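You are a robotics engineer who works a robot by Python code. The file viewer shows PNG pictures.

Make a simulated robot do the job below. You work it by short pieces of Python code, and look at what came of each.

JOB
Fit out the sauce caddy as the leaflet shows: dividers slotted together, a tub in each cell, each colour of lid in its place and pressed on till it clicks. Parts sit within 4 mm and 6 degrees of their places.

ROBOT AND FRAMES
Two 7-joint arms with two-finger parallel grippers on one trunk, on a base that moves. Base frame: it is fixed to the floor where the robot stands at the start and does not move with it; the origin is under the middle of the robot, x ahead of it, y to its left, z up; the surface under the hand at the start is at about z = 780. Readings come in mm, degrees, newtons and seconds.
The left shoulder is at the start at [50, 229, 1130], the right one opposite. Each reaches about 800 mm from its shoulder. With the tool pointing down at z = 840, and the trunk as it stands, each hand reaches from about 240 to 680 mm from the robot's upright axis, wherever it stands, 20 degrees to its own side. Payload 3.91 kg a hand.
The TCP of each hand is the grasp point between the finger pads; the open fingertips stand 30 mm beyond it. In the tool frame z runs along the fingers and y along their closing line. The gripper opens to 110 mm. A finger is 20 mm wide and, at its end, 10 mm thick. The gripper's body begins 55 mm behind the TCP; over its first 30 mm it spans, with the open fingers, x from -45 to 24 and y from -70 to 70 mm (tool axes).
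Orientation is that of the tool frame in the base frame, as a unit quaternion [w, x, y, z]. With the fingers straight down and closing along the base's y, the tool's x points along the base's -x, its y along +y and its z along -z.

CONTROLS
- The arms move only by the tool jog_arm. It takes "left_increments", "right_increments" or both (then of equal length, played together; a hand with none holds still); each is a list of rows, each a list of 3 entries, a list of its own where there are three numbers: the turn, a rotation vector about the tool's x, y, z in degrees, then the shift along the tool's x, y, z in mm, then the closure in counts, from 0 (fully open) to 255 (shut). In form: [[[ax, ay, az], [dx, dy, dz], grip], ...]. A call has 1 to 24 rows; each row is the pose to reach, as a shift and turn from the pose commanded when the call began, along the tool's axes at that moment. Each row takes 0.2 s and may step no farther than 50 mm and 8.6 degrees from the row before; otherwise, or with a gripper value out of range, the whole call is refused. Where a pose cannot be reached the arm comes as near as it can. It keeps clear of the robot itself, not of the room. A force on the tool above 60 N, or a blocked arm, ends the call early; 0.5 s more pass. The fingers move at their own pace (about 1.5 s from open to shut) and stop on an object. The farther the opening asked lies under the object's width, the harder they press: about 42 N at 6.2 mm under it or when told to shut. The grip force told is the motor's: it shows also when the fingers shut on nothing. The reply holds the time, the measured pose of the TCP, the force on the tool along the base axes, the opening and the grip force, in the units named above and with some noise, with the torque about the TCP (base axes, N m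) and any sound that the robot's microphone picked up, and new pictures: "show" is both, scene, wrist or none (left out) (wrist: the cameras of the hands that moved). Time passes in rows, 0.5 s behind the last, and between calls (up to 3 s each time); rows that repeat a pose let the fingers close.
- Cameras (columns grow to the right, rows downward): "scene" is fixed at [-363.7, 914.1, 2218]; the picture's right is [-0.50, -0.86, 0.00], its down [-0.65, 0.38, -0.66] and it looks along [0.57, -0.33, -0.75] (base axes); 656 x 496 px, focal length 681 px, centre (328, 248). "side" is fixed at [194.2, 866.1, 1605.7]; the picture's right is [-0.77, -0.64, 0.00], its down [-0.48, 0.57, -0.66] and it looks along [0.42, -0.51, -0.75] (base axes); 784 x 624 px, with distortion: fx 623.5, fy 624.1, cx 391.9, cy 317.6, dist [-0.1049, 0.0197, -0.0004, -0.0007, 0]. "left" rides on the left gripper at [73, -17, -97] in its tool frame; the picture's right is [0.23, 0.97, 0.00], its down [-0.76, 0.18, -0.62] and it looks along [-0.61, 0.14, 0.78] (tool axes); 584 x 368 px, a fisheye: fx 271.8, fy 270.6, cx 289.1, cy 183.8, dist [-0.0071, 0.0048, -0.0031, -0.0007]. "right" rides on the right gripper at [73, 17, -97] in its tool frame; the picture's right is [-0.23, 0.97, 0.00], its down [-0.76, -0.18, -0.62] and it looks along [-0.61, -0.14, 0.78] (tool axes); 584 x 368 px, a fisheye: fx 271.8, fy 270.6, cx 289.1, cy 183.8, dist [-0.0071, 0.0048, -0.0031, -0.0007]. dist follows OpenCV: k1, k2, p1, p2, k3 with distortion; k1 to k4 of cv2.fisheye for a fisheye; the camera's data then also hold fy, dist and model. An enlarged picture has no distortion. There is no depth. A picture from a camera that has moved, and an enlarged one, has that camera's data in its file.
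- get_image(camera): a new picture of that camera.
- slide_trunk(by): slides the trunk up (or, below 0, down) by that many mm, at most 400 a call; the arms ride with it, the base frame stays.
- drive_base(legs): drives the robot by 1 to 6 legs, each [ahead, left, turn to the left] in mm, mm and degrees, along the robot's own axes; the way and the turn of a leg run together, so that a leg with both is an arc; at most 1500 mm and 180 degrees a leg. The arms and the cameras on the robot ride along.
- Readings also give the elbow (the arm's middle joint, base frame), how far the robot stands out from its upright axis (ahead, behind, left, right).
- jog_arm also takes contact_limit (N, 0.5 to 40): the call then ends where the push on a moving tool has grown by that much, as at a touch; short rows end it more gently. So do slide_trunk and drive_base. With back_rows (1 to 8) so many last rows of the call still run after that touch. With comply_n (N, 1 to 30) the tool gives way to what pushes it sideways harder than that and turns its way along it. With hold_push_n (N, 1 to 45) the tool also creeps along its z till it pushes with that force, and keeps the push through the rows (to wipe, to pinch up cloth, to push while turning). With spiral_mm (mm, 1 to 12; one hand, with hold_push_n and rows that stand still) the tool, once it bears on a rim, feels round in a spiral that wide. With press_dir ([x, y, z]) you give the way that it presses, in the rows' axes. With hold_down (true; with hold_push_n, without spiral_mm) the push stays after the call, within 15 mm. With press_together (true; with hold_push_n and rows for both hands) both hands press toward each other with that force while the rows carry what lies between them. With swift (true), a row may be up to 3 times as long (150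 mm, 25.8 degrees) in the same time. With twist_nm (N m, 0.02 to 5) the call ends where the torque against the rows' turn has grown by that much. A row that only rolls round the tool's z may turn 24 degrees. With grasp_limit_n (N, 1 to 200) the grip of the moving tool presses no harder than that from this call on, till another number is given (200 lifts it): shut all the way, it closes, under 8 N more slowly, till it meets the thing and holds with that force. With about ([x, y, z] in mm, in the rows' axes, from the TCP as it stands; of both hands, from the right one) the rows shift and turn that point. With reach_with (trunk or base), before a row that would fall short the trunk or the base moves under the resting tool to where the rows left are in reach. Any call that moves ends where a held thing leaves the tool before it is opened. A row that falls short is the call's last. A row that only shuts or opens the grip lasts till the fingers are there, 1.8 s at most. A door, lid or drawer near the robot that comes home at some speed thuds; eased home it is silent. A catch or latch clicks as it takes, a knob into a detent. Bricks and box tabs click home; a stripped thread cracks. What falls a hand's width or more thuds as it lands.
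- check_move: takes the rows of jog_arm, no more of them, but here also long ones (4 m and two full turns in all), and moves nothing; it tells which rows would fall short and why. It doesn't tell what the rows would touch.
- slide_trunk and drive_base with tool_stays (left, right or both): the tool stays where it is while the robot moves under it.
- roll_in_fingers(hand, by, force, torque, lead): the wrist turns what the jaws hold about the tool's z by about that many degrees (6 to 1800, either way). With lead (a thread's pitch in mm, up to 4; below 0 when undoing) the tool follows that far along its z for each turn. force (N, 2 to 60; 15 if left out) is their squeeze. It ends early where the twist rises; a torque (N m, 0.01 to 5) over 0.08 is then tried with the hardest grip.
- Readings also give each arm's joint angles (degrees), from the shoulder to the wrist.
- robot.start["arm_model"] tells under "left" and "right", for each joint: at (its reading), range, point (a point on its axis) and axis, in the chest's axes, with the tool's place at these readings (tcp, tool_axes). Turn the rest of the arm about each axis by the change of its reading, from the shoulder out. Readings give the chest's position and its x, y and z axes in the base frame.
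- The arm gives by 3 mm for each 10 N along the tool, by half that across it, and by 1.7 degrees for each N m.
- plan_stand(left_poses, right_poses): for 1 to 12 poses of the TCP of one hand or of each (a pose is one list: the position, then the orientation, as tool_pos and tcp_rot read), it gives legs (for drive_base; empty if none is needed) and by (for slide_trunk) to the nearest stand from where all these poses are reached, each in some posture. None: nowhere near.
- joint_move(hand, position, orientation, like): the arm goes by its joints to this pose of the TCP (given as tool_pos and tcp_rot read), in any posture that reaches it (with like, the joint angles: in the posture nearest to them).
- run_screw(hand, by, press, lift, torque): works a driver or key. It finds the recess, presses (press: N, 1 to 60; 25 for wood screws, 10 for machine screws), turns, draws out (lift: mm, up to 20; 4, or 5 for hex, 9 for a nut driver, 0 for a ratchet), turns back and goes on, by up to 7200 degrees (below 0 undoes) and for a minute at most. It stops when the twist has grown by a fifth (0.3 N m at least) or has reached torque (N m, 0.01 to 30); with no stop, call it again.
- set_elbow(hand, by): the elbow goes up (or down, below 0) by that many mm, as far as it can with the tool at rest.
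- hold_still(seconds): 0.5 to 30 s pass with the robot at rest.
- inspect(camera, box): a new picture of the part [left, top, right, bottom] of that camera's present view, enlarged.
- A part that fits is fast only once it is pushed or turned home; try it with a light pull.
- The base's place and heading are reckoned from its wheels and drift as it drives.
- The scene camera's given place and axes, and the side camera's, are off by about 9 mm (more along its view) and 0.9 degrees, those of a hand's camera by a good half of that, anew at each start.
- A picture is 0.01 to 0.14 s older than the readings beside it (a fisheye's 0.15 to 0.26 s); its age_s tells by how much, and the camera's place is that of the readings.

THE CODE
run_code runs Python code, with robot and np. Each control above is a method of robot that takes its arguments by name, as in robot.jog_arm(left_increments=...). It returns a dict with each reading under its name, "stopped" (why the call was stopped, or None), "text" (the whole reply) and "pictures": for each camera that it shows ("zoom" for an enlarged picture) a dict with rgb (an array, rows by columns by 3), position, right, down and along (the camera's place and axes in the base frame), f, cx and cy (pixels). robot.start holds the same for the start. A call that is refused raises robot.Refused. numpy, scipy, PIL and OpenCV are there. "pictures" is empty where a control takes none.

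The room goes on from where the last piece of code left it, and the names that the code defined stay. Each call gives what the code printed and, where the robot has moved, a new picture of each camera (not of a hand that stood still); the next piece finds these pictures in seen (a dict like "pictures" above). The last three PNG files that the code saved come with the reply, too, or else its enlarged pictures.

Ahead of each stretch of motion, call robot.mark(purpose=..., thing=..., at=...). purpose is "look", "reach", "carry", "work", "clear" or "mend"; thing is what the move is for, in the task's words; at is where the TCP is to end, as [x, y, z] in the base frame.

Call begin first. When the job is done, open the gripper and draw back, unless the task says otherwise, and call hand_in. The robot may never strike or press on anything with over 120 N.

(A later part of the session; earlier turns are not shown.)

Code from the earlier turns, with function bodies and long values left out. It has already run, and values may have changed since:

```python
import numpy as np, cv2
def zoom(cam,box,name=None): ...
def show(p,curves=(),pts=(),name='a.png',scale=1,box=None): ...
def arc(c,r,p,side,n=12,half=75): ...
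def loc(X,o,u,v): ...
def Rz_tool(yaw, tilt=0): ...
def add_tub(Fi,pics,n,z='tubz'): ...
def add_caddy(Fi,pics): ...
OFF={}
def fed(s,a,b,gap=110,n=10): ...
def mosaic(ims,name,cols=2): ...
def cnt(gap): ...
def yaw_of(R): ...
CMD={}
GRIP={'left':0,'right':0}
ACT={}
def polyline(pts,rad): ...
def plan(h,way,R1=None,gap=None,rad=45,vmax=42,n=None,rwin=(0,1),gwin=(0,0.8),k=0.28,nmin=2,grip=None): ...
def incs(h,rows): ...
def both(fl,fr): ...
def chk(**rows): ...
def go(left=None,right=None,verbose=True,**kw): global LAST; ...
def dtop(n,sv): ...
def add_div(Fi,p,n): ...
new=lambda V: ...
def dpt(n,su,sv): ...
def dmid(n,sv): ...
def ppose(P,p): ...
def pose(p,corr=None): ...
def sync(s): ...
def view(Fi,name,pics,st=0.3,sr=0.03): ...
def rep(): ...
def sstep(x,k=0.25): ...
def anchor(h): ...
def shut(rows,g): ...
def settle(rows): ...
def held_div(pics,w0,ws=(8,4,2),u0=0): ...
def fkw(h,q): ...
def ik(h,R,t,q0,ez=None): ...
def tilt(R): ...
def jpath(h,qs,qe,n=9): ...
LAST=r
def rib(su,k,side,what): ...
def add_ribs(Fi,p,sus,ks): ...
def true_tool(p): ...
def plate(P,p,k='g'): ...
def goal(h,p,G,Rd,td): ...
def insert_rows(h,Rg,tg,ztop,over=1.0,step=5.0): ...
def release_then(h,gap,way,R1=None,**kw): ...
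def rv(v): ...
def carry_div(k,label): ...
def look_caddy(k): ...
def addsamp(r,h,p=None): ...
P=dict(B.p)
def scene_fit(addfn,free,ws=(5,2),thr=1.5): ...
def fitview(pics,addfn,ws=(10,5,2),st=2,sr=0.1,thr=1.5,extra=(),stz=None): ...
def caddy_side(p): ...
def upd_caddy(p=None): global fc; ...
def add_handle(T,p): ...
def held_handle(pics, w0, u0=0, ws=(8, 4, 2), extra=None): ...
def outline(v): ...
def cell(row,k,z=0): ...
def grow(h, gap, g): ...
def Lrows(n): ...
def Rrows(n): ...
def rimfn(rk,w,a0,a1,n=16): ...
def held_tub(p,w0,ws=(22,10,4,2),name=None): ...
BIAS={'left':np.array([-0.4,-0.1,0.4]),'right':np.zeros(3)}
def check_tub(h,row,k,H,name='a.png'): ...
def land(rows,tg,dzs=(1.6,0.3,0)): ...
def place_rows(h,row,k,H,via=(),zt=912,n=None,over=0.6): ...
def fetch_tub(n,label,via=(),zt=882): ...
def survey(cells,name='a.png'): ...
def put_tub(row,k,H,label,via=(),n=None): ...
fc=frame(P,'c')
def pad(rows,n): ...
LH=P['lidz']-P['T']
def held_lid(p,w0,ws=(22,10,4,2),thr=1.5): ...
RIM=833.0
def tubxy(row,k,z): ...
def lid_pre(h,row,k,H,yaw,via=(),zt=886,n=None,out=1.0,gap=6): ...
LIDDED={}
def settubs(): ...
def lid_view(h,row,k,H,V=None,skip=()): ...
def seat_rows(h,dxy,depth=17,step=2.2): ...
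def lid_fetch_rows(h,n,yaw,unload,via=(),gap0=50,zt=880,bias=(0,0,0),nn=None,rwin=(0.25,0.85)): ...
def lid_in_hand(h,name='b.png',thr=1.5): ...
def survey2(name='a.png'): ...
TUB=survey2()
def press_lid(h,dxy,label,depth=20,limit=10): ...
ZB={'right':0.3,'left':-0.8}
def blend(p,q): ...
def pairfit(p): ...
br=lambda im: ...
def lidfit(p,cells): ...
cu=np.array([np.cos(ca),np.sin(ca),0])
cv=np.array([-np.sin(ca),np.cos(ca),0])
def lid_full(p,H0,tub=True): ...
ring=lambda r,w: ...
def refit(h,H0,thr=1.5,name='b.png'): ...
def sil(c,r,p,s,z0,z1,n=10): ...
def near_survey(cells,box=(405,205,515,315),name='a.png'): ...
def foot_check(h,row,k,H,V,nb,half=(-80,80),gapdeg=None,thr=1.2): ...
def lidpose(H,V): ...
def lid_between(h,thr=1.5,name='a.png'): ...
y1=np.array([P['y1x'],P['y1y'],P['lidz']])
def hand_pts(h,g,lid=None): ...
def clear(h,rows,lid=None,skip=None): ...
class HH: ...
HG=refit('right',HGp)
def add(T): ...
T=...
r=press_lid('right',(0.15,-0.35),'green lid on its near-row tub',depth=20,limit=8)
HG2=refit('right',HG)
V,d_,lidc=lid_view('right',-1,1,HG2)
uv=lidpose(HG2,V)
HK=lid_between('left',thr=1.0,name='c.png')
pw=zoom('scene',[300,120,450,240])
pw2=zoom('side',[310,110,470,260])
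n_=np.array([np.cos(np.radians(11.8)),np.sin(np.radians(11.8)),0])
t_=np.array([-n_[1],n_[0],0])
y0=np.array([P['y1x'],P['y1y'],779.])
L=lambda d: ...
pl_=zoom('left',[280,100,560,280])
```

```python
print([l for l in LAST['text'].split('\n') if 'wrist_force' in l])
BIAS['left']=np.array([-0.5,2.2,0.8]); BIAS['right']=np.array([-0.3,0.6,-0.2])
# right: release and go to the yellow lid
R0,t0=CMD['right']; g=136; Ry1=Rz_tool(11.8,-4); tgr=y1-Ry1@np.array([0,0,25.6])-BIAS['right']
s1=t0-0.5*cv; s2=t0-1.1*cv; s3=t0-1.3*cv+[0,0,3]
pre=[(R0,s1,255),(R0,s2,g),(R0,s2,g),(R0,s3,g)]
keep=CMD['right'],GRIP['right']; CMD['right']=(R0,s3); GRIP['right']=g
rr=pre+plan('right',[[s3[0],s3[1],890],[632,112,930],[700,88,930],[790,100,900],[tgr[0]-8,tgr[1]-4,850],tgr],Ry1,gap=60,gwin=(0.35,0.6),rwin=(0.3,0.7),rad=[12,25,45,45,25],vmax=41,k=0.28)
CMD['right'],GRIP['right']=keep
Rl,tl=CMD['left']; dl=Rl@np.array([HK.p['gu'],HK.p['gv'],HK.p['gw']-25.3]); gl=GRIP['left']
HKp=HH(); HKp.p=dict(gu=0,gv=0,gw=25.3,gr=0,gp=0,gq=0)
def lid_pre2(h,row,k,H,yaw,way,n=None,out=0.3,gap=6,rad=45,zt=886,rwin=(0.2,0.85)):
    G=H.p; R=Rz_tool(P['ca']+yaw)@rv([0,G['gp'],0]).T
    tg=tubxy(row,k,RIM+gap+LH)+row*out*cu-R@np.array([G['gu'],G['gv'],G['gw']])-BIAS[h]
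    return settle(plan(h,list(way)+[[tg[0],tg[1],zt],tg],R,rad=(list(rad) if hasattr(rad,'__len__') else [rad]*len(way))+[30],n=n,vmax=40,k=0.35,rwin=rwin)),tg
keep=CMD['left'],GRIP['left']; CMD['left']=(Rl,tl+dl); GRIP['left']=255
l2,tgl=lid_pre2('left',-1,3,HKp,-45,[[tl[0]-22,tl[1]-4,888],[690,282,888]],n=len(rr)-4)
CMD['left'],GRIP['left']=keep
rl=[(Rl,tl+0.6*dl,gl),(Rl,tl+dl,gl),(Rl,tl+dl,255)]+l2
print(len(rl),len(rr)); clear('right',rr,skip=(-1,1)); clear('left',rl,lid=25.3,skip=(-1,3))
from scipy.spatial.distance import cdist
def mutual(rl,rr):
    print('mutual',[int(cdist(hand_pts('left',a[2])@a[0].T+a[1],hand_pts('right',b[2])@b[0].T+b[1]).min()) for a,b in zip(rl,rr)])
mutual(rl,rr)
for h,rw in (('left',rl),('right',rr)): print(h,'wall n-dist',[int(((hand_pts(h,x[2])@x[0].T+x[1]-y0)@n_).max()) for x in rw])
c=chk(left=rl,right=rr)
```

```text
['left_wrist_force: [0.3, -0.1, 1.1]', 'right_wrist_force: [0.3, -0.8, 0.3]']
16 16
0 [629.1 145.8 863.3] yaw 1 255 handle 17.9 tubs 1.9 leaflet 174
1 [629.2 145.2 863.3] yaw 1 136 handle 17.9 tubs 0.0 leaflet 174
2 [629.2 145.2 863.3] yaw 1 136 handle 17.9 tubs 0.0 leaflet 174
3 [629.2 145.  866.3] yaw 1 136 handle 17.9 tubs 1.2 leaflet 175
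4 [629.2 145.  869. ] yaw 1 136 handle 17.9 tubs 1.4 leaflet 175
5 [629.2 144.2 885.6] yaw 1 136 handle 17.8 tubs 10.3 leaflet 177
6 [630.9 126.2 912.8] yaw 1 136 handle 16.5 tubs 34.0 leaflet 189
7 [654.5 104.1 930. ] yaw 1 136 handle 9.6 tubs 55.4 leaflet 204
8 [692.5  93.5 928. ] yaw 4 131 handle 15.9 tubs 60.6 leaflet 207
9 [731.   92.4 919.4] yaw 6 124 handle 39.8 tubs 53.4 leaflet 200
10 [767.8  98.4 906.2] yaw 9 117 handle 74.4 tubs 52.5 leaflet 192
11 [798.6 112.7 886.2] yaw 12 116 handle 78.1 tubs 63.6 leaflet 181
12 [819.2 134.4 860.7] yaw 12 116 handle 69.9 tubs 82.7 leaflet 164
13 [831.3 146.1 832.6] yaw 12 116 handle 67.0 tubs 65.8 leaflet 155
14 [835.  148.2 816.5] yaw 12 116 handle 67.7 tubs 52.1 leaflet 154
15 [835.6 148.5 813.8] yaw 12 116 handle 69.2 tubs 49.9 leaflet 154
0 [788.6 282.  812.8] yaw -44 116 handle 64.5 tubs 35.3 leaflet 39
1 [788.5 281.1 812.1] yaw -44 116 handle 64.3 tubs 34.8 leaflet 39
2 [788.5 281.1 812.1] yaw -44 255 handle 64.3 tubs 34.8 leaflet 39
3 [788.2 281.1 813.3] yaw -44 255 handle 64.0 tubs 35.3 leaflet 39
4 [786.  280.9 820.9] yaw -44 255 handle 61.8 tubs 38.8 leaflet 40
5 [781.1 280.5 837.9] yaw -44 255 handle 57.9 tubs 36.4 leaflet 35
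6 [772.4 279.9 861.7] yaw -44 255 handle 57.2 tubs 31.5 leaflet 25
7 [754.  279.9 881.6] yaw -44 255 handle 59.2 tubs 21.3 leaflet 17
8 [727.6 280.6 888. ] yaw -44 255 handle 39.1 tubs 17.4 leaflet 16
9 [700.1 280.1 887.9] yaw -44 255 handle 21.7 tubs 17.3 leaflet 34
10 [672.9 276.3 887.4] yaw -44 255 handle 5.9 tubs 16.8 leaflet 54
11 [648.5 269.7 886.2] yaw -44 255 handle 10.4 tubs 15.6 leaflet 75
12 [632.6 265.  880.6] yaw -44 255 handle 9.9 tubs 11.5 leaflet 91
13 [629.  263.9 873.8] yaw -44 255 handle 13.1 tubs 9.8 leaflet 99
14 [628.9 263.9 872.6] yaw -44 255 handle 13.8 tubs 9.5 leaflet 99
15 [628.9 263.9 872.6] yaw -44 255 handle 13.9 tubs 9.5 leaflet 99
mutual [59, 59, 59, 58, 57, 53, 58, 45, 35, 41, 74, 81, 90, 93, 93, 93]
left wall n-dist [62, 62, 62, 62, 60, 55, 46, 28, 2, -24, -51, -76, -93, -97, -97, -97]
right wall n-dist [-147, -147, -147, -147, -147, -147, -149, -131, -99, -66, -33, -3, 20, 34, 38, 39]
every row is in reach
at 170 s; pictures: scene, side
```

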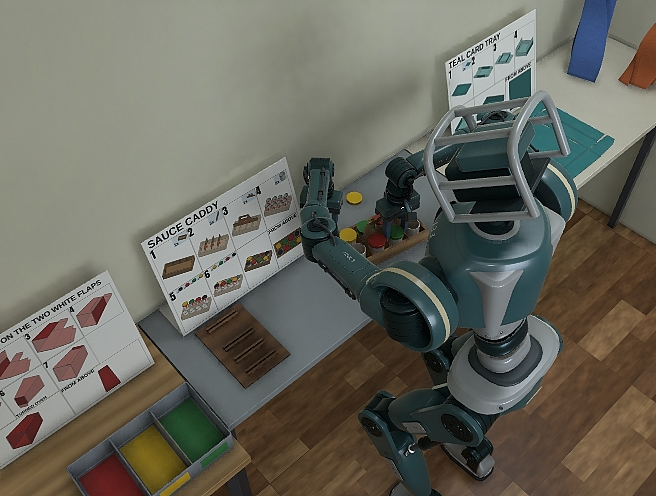

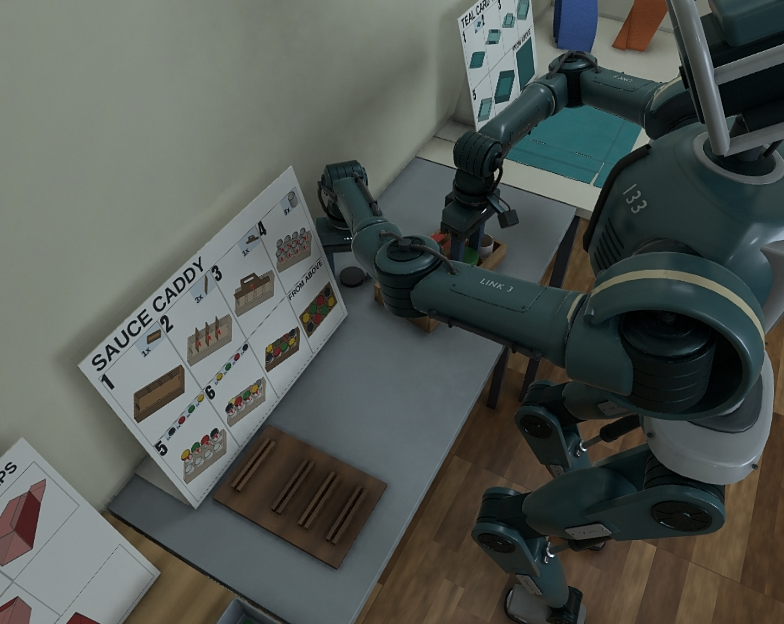

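```python
keep=CMD['right'],GRIP['right']; CMD['right']=(R0,s3); GRIP['right']=g
rr=pre+plan('right',[[s3[0],s3[1],892],[631,112,935],[700,86,932],[790,98,900],[tgr[0]-8,tgr[1]-4,850],tgr],Ry1,gap=60,gwin=(0.35,0.6),rwin=(0.3,0.7),rad=[12,25,45,45,25],vmax=41,k=0.3,n=13)
CMD['right'],GRIP['right']=keep
keep=CMD['left'],GRIP['left']; CMD['left']=(Rl,tl+dl); GRIP['left']=255
l2,tgl=lid_pre2('left',-1,3,HKp,-45,[[tl[0]-22,270,890],[730,274,890],[678,291,890]],n=len(rr)-4,rad=[40,20,30])
CMD['left'],GRIP['left']=keep
rl=[(Rl,tl+0.6*dl,gl),(Rl,tl+dl,gl),(Rl,tl+dl,255)]+l2
print(len(rl),len(rr)); clear('right',rr,skip=(-1,1)); clear('left',rl,lid=25.3,skip=(-1,3)); mutual(rl,rr)
c=chk(left=rl,right=rr)
```

```text
17 17
0 [629.1 145.8 863.3] yaw 1 255 handle 17.9 tubs 1.9 leaflet 174
1 [629.2 145.2 863.3] yaw 1 136 handle 17.9 tubs 0.0 leaflet 174
2 [629.2 145.2 863.3] yaw 1 136 handle 17.9 tubs 0.0 leaflet 174
3 [629.2 145.  866.3] yaw 1 136 handle 17.9 tubs 1.2 leaflet 175
4 [629.2 145.  868.3] yaw 1 136 handle 17.9 tubs 1.3 leaflet 175
5 [629.2 145.  880.9] yaw 1 136 handle 17.9 tubs 7.6 leaflet 177
6 [629.7 134.7 905.4] yaw 1 136 handle 17.5 tubs 26.8 leaflet 184
7 [638.8 111.7 931.2] yaw 1 136 handle 14.2 tubs 54.8 leaflet 200
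8 [673.4  96.3 933. ] yaw 2 133 handle 19.0 tubs 64.9 leaflet 210
9 [710.6  90.1 926.6] yaw 5 127 handle 25.4 tubs 59.3 leaflet 206
10 [747.1  92.3 915.3] yaw 8 121 handle 55.3 tubs 54.3 leaflet 199
11 [780.9 101.  899.6] yaw 10 116 handle 86.8 tubs 56.3 leaflet 190
12 [806.6 118.7 877.7] yaw 12 116 handle 74.4 tubs 70.2 leaflet 176
13 [823.9 139.2 852.5] yaw 12 116 handle 68.7 tubs 83.8 leaflet 160
14 [832.5 146.9 828. ] yaw 12 116 handle 66.9 tubs 61.8 leaflet 155
15 [835.2 148.3 815.8] yaw 12 116 handle 68.1 tubs 51.5 leaflet 154
16 [835.6 148.5 813.8] yaw 12 116 handle 69.3 tubs 49.9 leaflet 154
0 [788.6 282.  812.8] yaw -44 116 handle 64.5 tubs 35.3 leaflet 39
1 [788.5 281.1 812.1] yaw -44 116 handle 64.3 tubs 34.8 leaflet 39
2 [788.5 281.1 812.1] yaw -44 255 handle 64.3 tubs 34.8 leaflet 39
3 [788.3 281.  813.1] yaw -44 255 handle 64.0 tubs 35.2 leaflet 39
4 [786.5 280.1 819.5] yaw -44 255 handle 62.1 tubs 38.2 leaflet 41
5 [782.3 278.  834.2] yaw -44 255 handle 58.2 tubs 36.9 leaflet 38
6 [776.1 274.8 856.3] yaw -44 255 handle 57.4 tubs 35.0 leaflet 32
7 [765.  271.9 880.2] yaw -44 255 handle 61.4 tubs 29.6 leaflet 27
8 [741.7 272.9 890. ] yaw -44 255 handle 49.4 tubs 22.2 leaflet 24
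9 [715.6 278.8 890. ] yaw -44 255 handle 30.7 tubs 19.4 leaflet 27
10 [689.8 285.5 889.8] yaw -44 255 handle 19.4 tubs 19.3 leaflet 40
11 [663.7 282.1 888.7] yaw -44 255 handle 13.3 tubs 18.2 leaflet 57
12 [643.1 271.7 886.4] yaw -44 255 handle 12.8 tubs 15.8 leaflet 77
13 [631.2 265.2 879.7] yaw -44 255 handle 12.9 tubs 11.6 leaflet 93
14 [629.  263.9 873.6] yaw -44 255 handle 13.6 tubs 9.7 leaflet 99
15 [628.9 263.9 872.6] yaw -44 255 handle 13.9 tubs 9.5 leaflet 99
16 [628.9 263.9 872.6] yaw -44 255 handle 13.9 tubs 9.5 leaflet 99
mutual [59, 59, 59, 58, 57, 52, 51, 52, 28, 38, 58, 84, 89, 90, 93, 93, 93]
every row is in reach
at 170 s; pictures: scene, side
```

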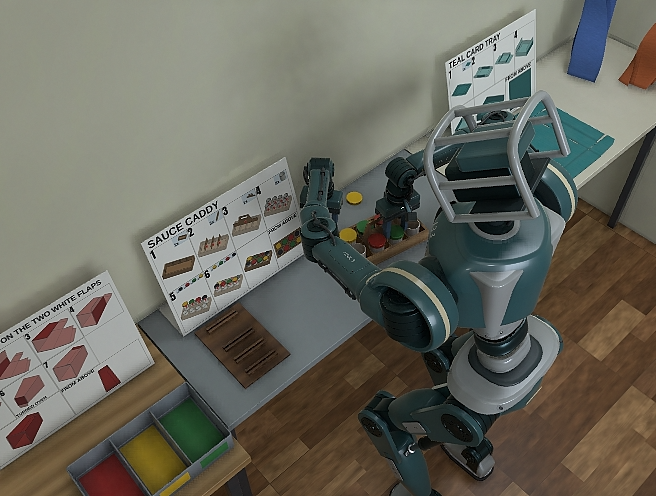

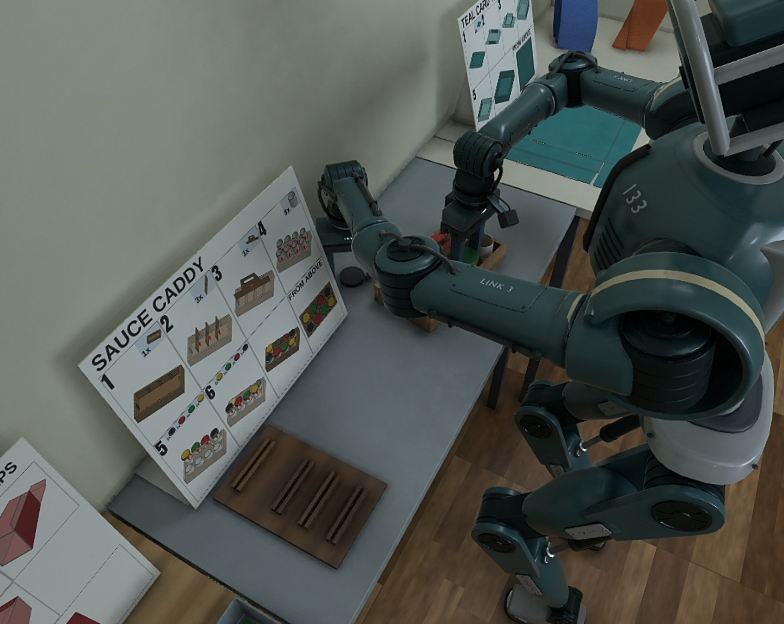

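```python
keep=CMD['right'],GRIP['right']; CMD['right']=(R0,s3); GRIP['right']=g
rr=pre+plan('right',[[s3[0],s3[1],890],[630,98,932],[700,72,932],[790,94,900],[tgr[0]-8,tgr[1]-4,850],tgr],Ry1,gap=60,gwin=(0.35,0.6),rwin=(0.3,0.7),rad=[12,25,45,45,25],vmax=42,k=0.3,n=13)
CMD['right'],GRIP['right']=keep
print(len(rl),len(rr)); mutual(rl,rr); print([np.round(x[1]).tolist() for x in rr[5:11]])
assert len(rl)==len(rr)
c=chk(left=rl,right=rr); assert 'every row' in c['text']
robot.mark(purpose='carry',thing='black lid to the near left tub (right hand lets go and reaches for the yellow lid)',at=[float(v) for v in tgl])
r=go(left=rl,right=rr)
HK=refit('left',HKp,thr=1.0)
V,d_,lidc=lid_view('left',-1,3,HK)
```

```text
17 17
mutual [59, 59, 59, 58, 57, 52, 55, 62, 40, 50, 65, 89, 90, 91, 93, 93, 93]
[[629.0, 145.0, 881.0], [629.0, 129.0, 904.0], [635.0, 101.0, 927.0], [670.0, 83.0, 932.0], [708.0, 78.0, 927.0], [746.0, 83.0, 916.0]]
every row is in reach
left t 174.7 n 17 pos [627.93 267.91 874.18] err [-0.98  4.    1.6 ] roterr [ 0.02 -0.26  0.35] F [0.1, 0.5, -0.6] M [0.0, 0.01, 0.0] gap 46.2 41.7 q [80, 13, -93, 98, 80, -87, 26]
right t 174.7 n 17 pos [837.04 146.89 813.  ] err [ 1.41 -1.59 -0.85] roterr [ 0.14  0.24 -0.33] F [0.1, -0.4, 0.9] M [0.05, 0.02, 0.0] gap 60.4 0.0 q [72, 29, -84, 70, -106, 79, -135]
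STOP: None | ["left joints allow a turn about the tool's z of: [200.0, -160.0]", "right joints allow a turn about the tool's z of: [330.0, -30.0]"]
n 39 median px 0.12 in1px 0.97
{'gu': (-0.15, 0.08), 'gv': (-0.07, 0.06), 'gw': (25.37, 0.23), 'gr': (0.03, 0.24), 'gp': (0.35, 0.42)}
n 66 median px 0.32 in1px 0.73
view [-1.32  0.13  4.7  -0.08 -0.    0.05] sd [0.29 0.26 0.45]
lid bottom - rim [-1.9   1.68 11.49] | true-cmd [-2.27  4.04  6.35] | read-cmd [-0.98  4.    1.6 ] tilt [-0.06 -0.26  0.  ]
at 175 s; pictures: scene, right, left, side, b.png, a.png
```

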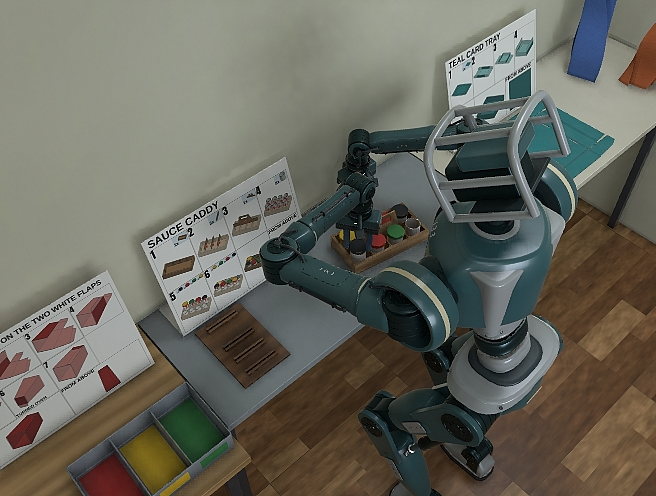

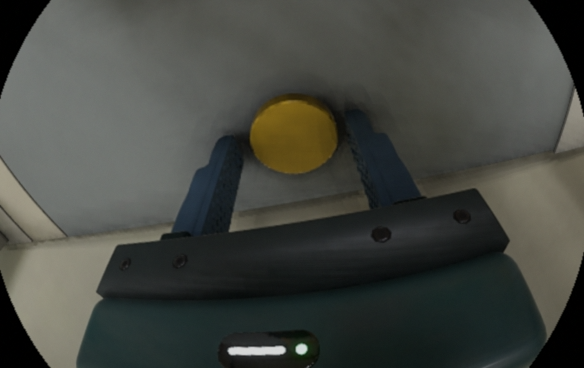

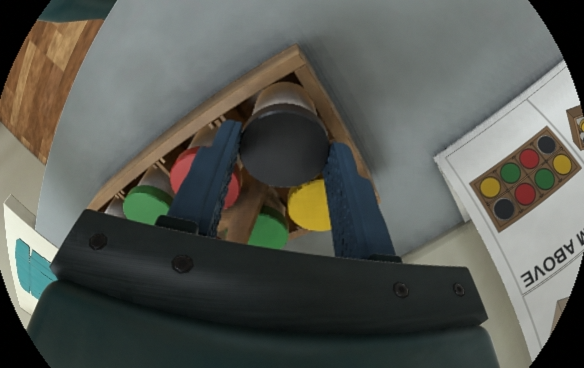

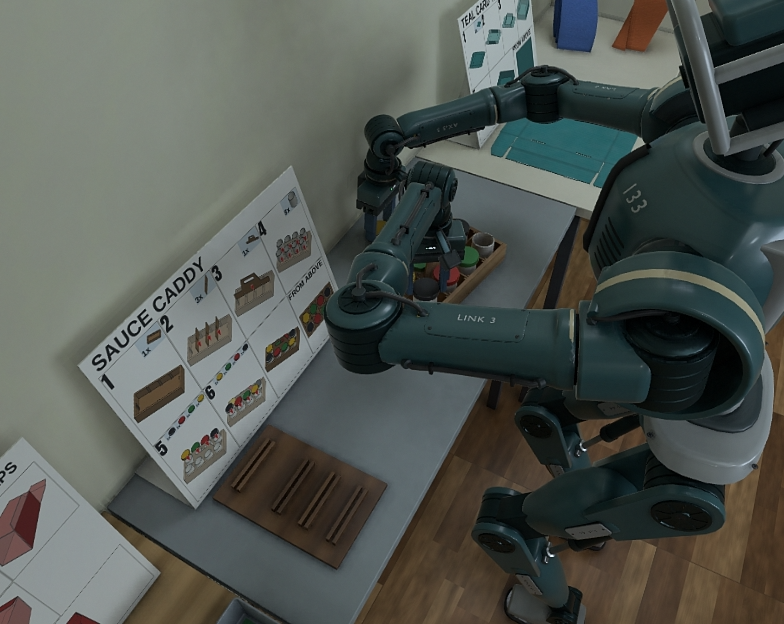

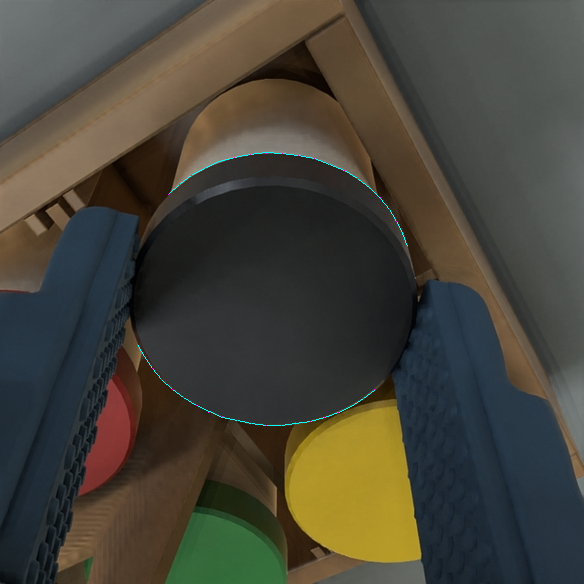

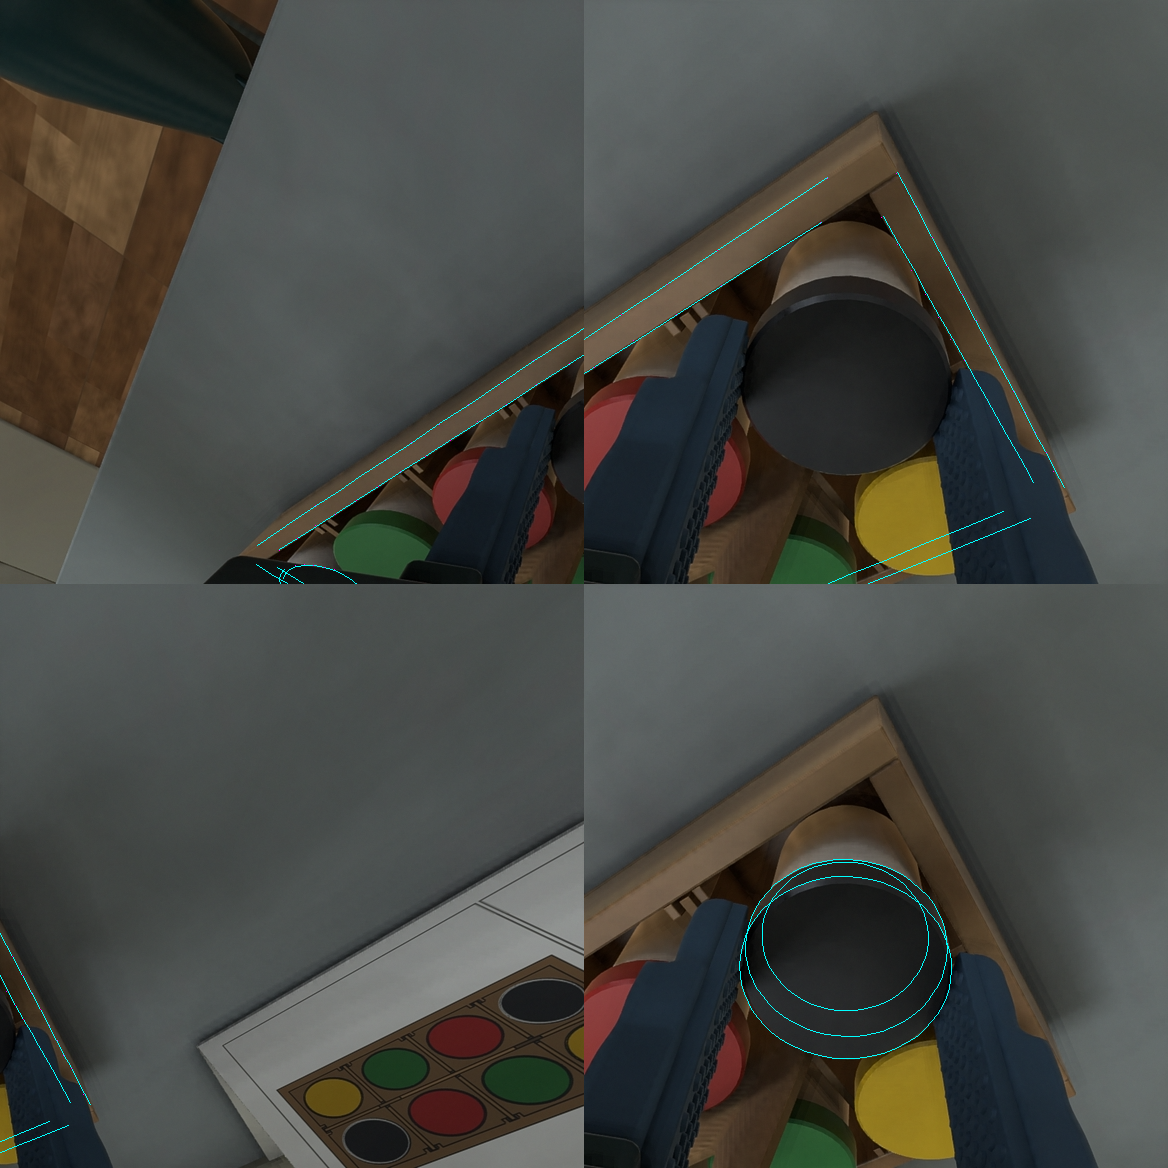

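```python
def add_lid(T,pics,c,far=95,near=75):
    n=f'q{c[0]}{c[1]}'
    T.edge(pics,lambda P,p,n=n:arc([P[n+'x'],P[n+'y'],P['lz']+0.9],23.5,p,'far',22,far))
    T.edge(pics,lambda P,p,n=n:arc([P[n+'x'],P[n+'y'],P['lz']+0.6-LH],23.7,p,'near',16,near))
def end_check(h,c,H,V,lids,stz=0.6,free=(),half=75):
    a=V['a']; pics=[V[q] for q in 'abc']; settubs(); n=f'q{c[0]}{c[1]}'
    def add(T):
        add_caddy(T,pics)
        for l in lids: add_lid(T,pics,l)
        T.edge([a],lambda P,p:arc([P['bx'],P['by'],785.0],20.92,p,'near',40,half))
    ex=[('bx',P[n+'x'],3),('by',P[n+'y'],3)]+[(f'q{l[0]}{l[1]}{x}',P[f'q{l[0]}{l[1]}{x}'],1.5 if l in free else 0.5) for l in lids for x in 'xy']
    T=fitview(pics,add,ws=(8,4,2),thr=1.5,extra=ex,stz=stz); b=np.array([T.p['bx'],T.p['by']]); o=plate(H.p,a)(0,0,LH)
    away=o[:2]-true_tool(a)[1][:2]-(true_tool(a)[0]@OFF[h][0])[:2]; away/=np.linalg.norm(away)
    print('foot - surveyed',b-0.7*away-[P[n+'x'],P[n+'y']],'| lid - surveyed',o-tubxy(*c,RIM),'| lid - foot',o[:2]-(b-0.7*away))
    for l in lids: print(' lid',l,'moved',np.array([T.p[f'q{l[0]}{l[1]}{x}']-P[f'q{l[0]}{l[1]}{x}'] for x in 'xy']))
    mosaic([T.draw(V[q],'a.png',1) for q in 'bac'],'a.png',3); return o[:2]-(b-0.7*away)
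e=end_check('left',(-1,3),HK,V,[(1,3),(1,2),(-1,2),(-1,1)],free=[(-1,2),(-1,1)])
z2=zoom('side',[395,225,505,325]); o=plate(HK.p,V['a'])(0,0,0); settubs()
P.update(lx=o[0],ly=o[1],lzz=o[2])
def add(T):
    T.edge([z2],lambda P,p:arc([P['lx'],P['ly'],P['lzz']+0.3],23.5,p,'far',22,95))
    T.edge([z2],lambda P,p:arc([P['lx'],P['ly'],P['lzz']-LH],23.7,p,'near',22,80))
    add_lid(T,[z2],(-1,2)); add_lid(T,[z2],(-1,1)); add_tub(T,[z2],'q-10','rim')
T2=scene_fit(add,dict(lx=3,ly=3,lzz=0.3,**{f'q-1{k}{x}':2 for k in (0,1,2) for x in 'xy'}),ws=(8,4,2),thr=1.5); print('side lid - hand lid',T2.p['lx']-o[0],T2.p['ly']-o[1],T2.p['lzz']-o[2]); T2.draw(z2,'b.png',1.4)
for k in (0,1,2):
    u,v,_=loc(np.array([T2.p[f'q-1{k}x'],T2.p[f'q-1{k}y'],0]),fc(0,0,0),cu,cv)[0]; print(k,'du %.2f dv %.2f'%(u+28.5,v-[-85.7,-28.6,28.6,85.7][k]))
```

```text
n 191 median px 0.31 in1px 0.86
view [ 0.03 -0.31 -0.56 -0.01  0.   -0.01] sd [0.24 0.24 0.27]
foot - surveyed [ 0.5  -0.15] | lid - surveyed [-0.59  1.33  6.18] | lid - foot [-1.09  1.48]
 lid (1, 3) moved [-0.03 -0.15]
 lid (1, 2) moved [-0.82 -0.09]
 lid (-1, 2) moved [0.11 0.24]
 lid (-1, 1) moved [ 0.34 -1.61]
n 118 median px 0.28 in1px 0.86
side lid - hand lid -0.13238472636351162 0.011800462958888147 0.03315801015037323
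0 du -0.82 dv -3.64
1 du -0.56 dv -3.16
2 du 0.03 dv 0.50
at 175 s; pictures: a.png, b.png
```

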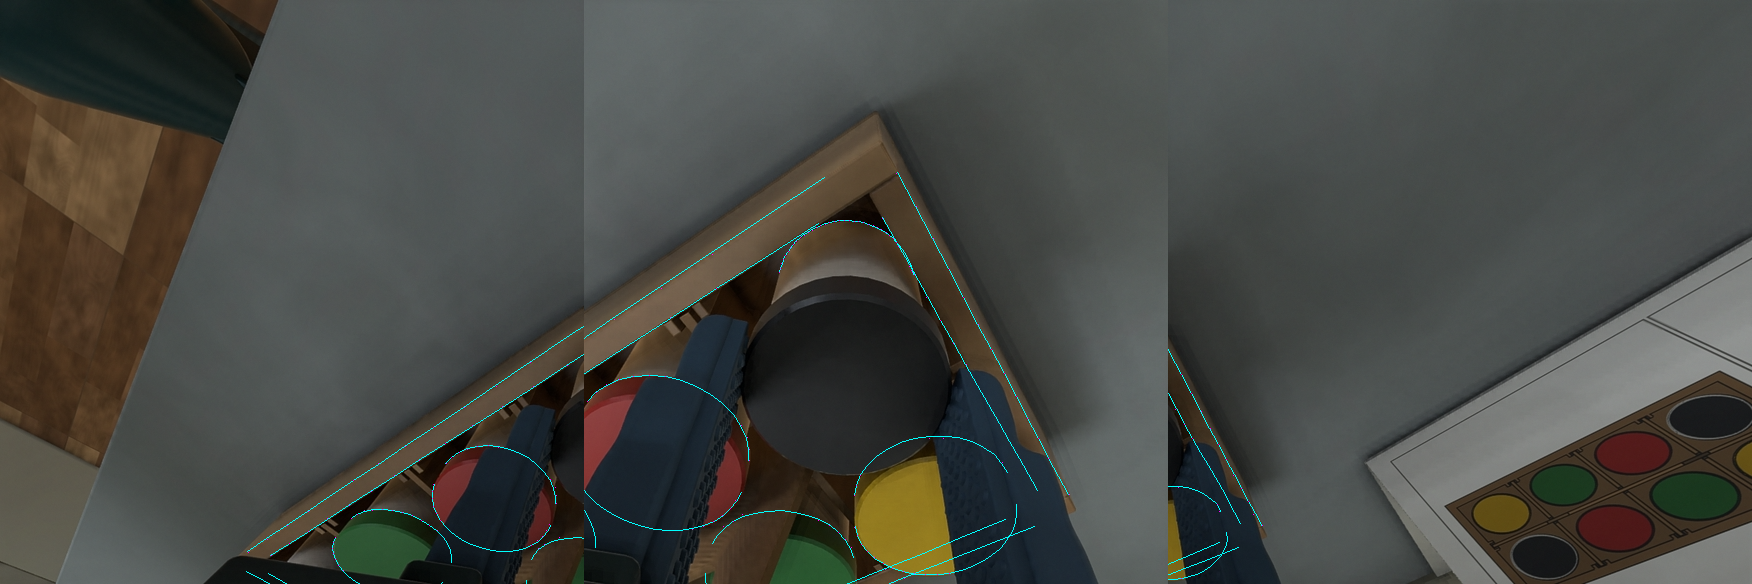

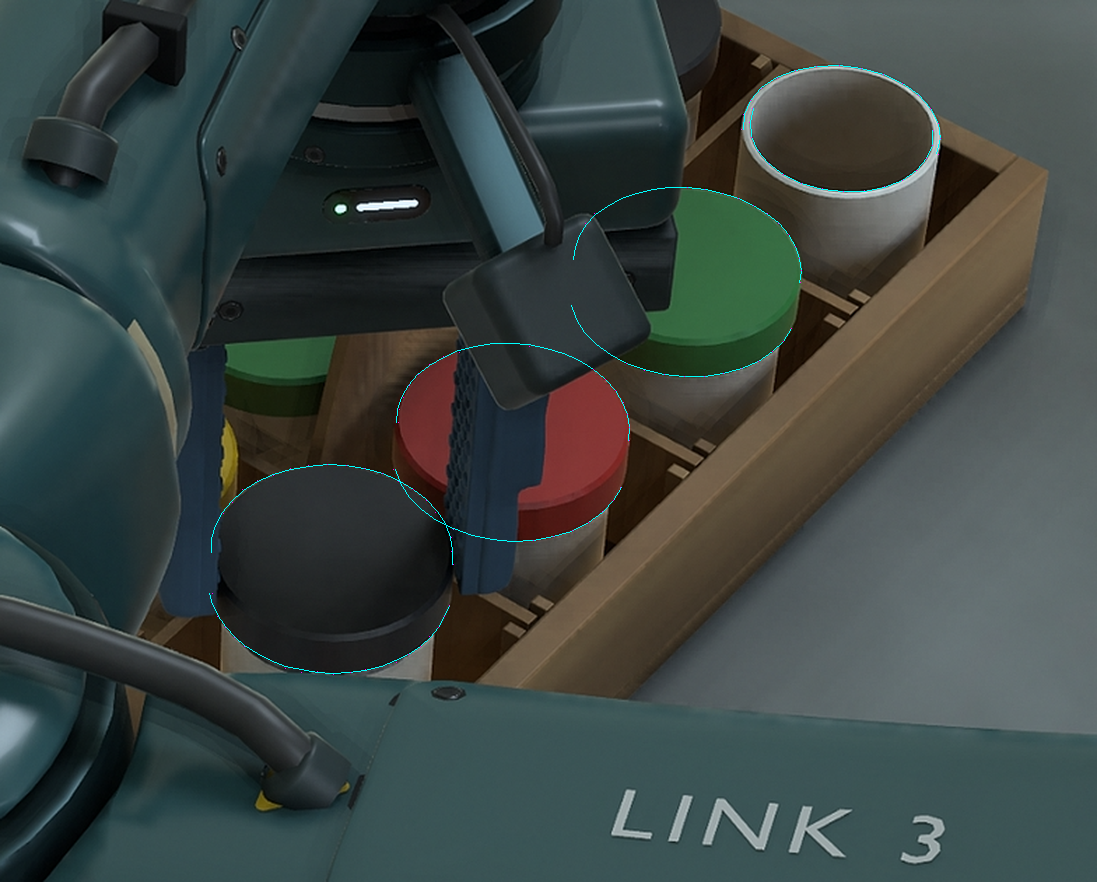

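```python
TUB[(-1,1)]=(-29.05,-31.75); TUB[(-1,0)]=(-29.3,-89.2); TUB[(-1,2)]=(-28.45,29.2)
ZB['left']=-1.6
R,t=CMD['left']; d=np.array([0.85,-1.4,0])
rows=[(R,t+0.7*d-[0,0,0.8],255)]+[(R,t+d-[0,0,z],255) for z in np.arange(2.2,20.1,2.2)]
robot.mark(purpose='work',thing='black lid on the near left tub',at=[float(v) for v in t+d-[0,0,12.3]])
r=go(left=rows,contact_limit=8)
if r['stopped']: CMD['left']=(R,np.r_[rows[-1][1][:2],ACT['left'][1][2]+ZB['left']])
print([l for l in r['text'].split('\n') if 'heard' in l])
HK2=refit('left',HK,thr=1.0)
def views(h): return {'a':zoom(h,[190,20,400,230]),'b':zoom(h,[60,0,260,220]),'c':zoom(h,[320,0,520,220])}
V=views('left'); e=end_check('left',(-1,3),HK2,V,[(1,3),(1,2),(-1,2),(-1,1)],half=45); uv=lidpose(HK2,V)
```

```text
left t 176.6 n 10 pos [628.31 265.11 869.03] err [-1.46  2.59 16.25] roterr [ 0.03 -0.31  0.34] F [0.2, 0.3, 1.9] M [-0.01, -0.03, -0.01] gap 46.2 41.6 q [80, 13, -93, 97, 79, -86, 26]
STOP: stopped in row 7 (left hand): the force on the tool changed by as much as was asked; the commanded pose now lies on the row's line, as far along as the tool got | ["left joints allow a turn about the tool's z of: [200.0, -160.0]", "stopped in row 7 (left hand): the force on the tool changed by as much as was asked; the commanded pose now lies on the row's line, as far along as the tool got"]
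[]
n 39 median px 0.11 in1px 0.97
{'gu': (-0.23, 0.08), 'gv': (-0.06, 0.06), 'gw': (25.39, 0.23), 'gr': (0.01, 0.23), 'gp': (1.26, 0.4)}
n 188 median px 0.24 in1px 0.84
view [ 0.59 -1.71 -1.3   0.05 -0.    0.13] sd [0.22 0.24 0.26]
foot - surveyed [ 0.7  -1.52] | lid - surveyed [ 0.44 -2.52  0.24] | lid - foot [-0.26 -1.  ]
 lid (1, 3) moved [-0.34 -1.37]
 lid (1, 2) moved [-1.3  -1.12]
 lid (-1, 2) moved [ 0.01 -1.09]
 lid (-1, 1) moved [ 0.1  -0.99]
lid uvz [-27.2   86.16 842.32] axis [-0.011, 0.016, -1.0] tilt 1.1
at 177 s; pictures: scene, left, side, b.png, a.png
```

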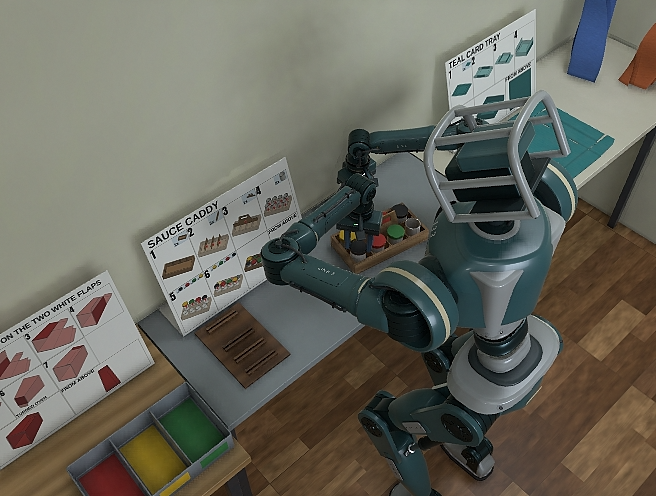

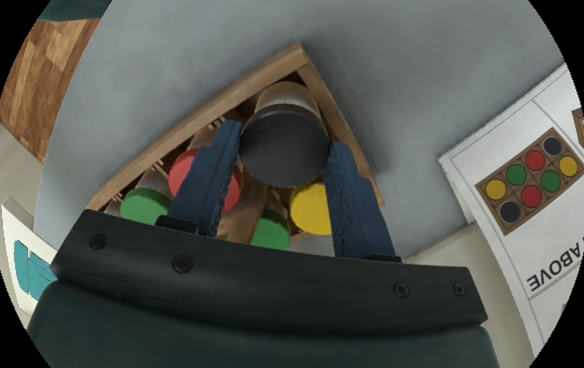

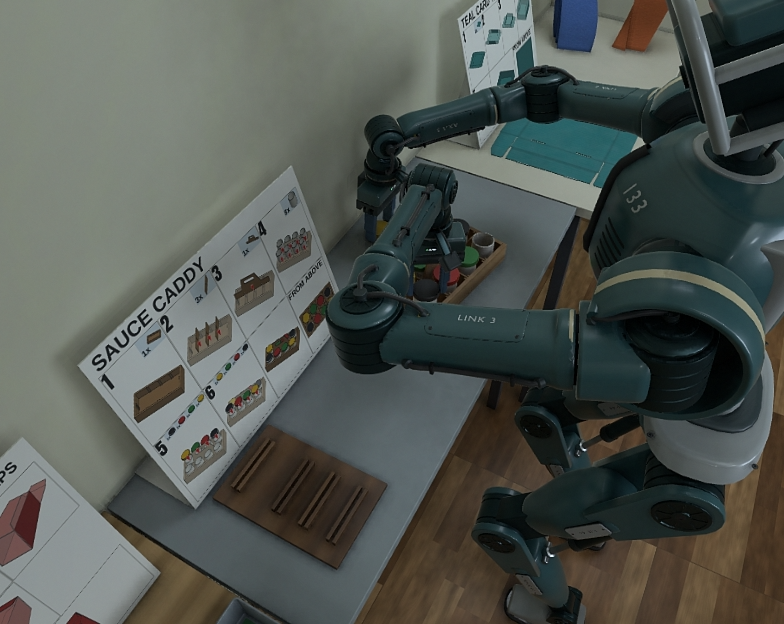

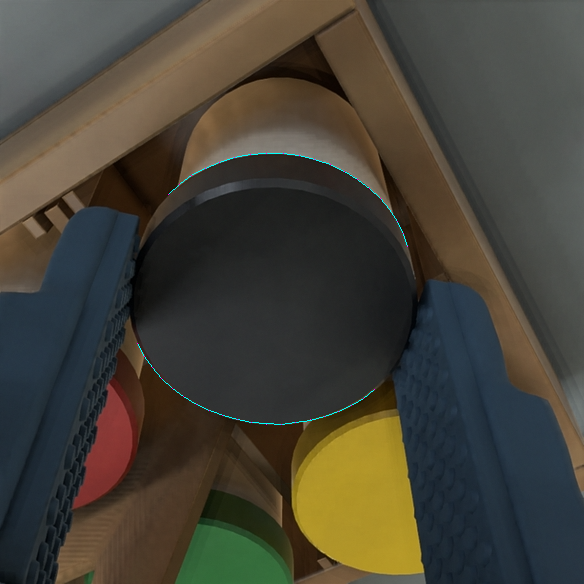

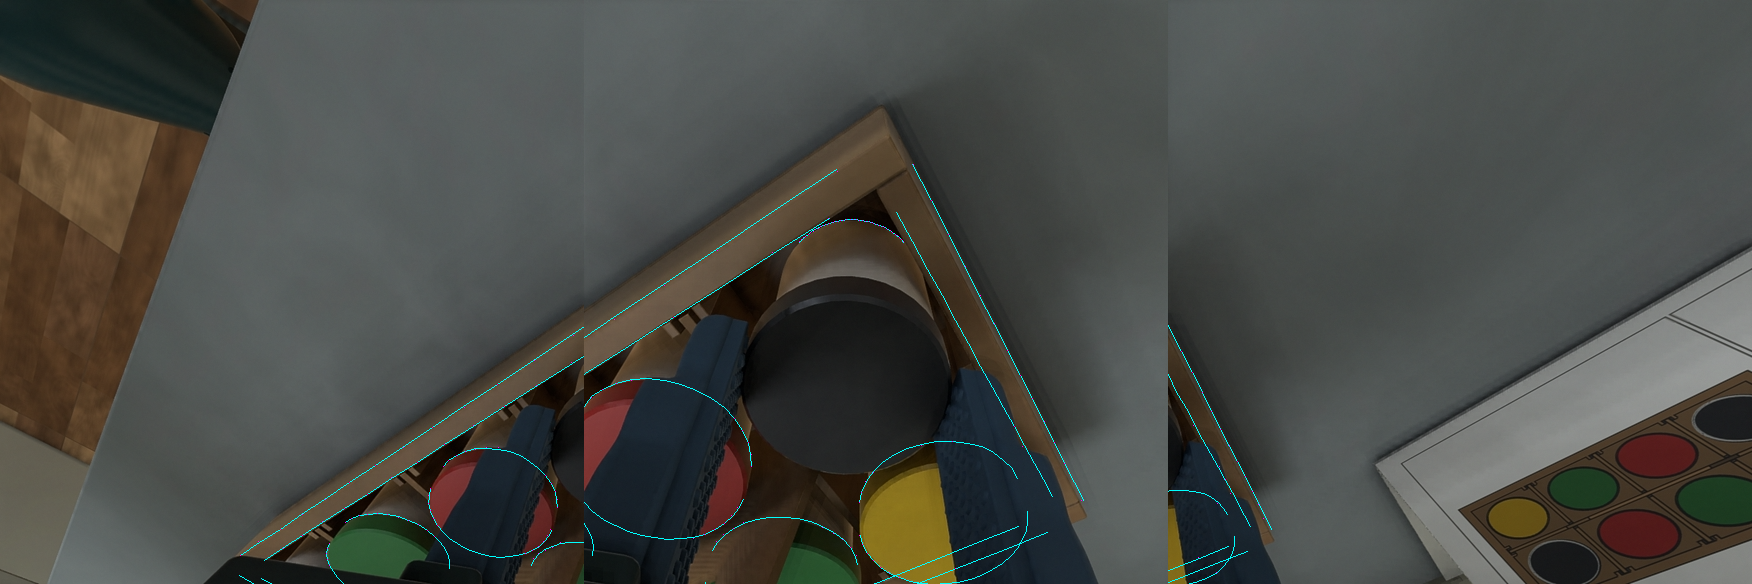

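```python
a=V['a']; pics=[V[q] for q in 'abc']; settubs()
def add(T):
    for l in [(1,3),(1,2),(-1,2),(-1,1)]: add_lid(T,pics,l)
    T.edge([a],lambda P,p:arc([P['bx'],P['by'],785.0],20.92,p,'near',40,80))
T=fitview(pics,add,ws=(8,4,2),thr=1.5,extra=[('bx',P['q-13x'],2),('by',P['q-13y'],2)],stz=0.4)
o=plate(HK2.p,a)(0,0,LH); b=np.array([T.p['bx'],T.p['by']])-0.7*np.array([0.84,-0.54])
print('lid - surveyed',o-tubxy(-1,3,RIM),'lid - foot',o[:2]-b); T.draw(a,'a.png',1.6)
z2=zoom('side',[395,245,475,315]); P.update(lx=o[0],ly=o[1],lzz=RIM+0.3+LH,bx=P['q-13x'],by=P['q-13y'])
def add(T):
    T.edge([z2],lambda P,p:arc([P['lx'],P['ly'],P['lzz']+0.3],23.5,p,'far',22,75))
    T.edge([z2],lambda P,p:arc([P['lx'],P['ly'],P['lzz']-LH],23.7,p,'near',22,80))
    for s in (1,-1): T.edge([z2],lambda P,p,s=s:sil([P['bx'],P['by']],20.92,p,s,820,828))
T2=scene_fit(add,dict(lx=3,ly=3,lzz=0.2,bx=1,by=1),ws=(8,4,2),thr=1.5); T2.draw(z2,'b.png',1.4)
cp=z2['position']; vd=np.array([o[0]-cp[0],o[1]-cp[1]]); vd/=np.linalg.norm(vd); lat=np.array([-vd[1],vd[0]])
print('side: lid - surveyed',T2.p['lx']-P['q-13x'],T2.p['ly']-P['q-13y'],'lateral dir',lat,'lid - body lateral',np.array([T2.p['lx']-T2.p['bx'],T2.p['ly']-T2.p['by']])@lat)
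```

```text
n 120 median px 0.29 in1px 0.88
view [ 0.54  0.05 -0.58  0.07  0.02  0.06] sd [0.27 0.22 0.22]
lid - surveyed [ 0.29 -0.8   0.92] lid - foot [-0.31 -0.74]
n 55 median px 0.60 in1px 0.71
side: lid - surveyed 0.4974478275604497 -1.3933752376647135 lateral dir [0.81 0.59] lid - body lateral -1.1756749001415445
at 177 s; pictures: a.png, b.png
```

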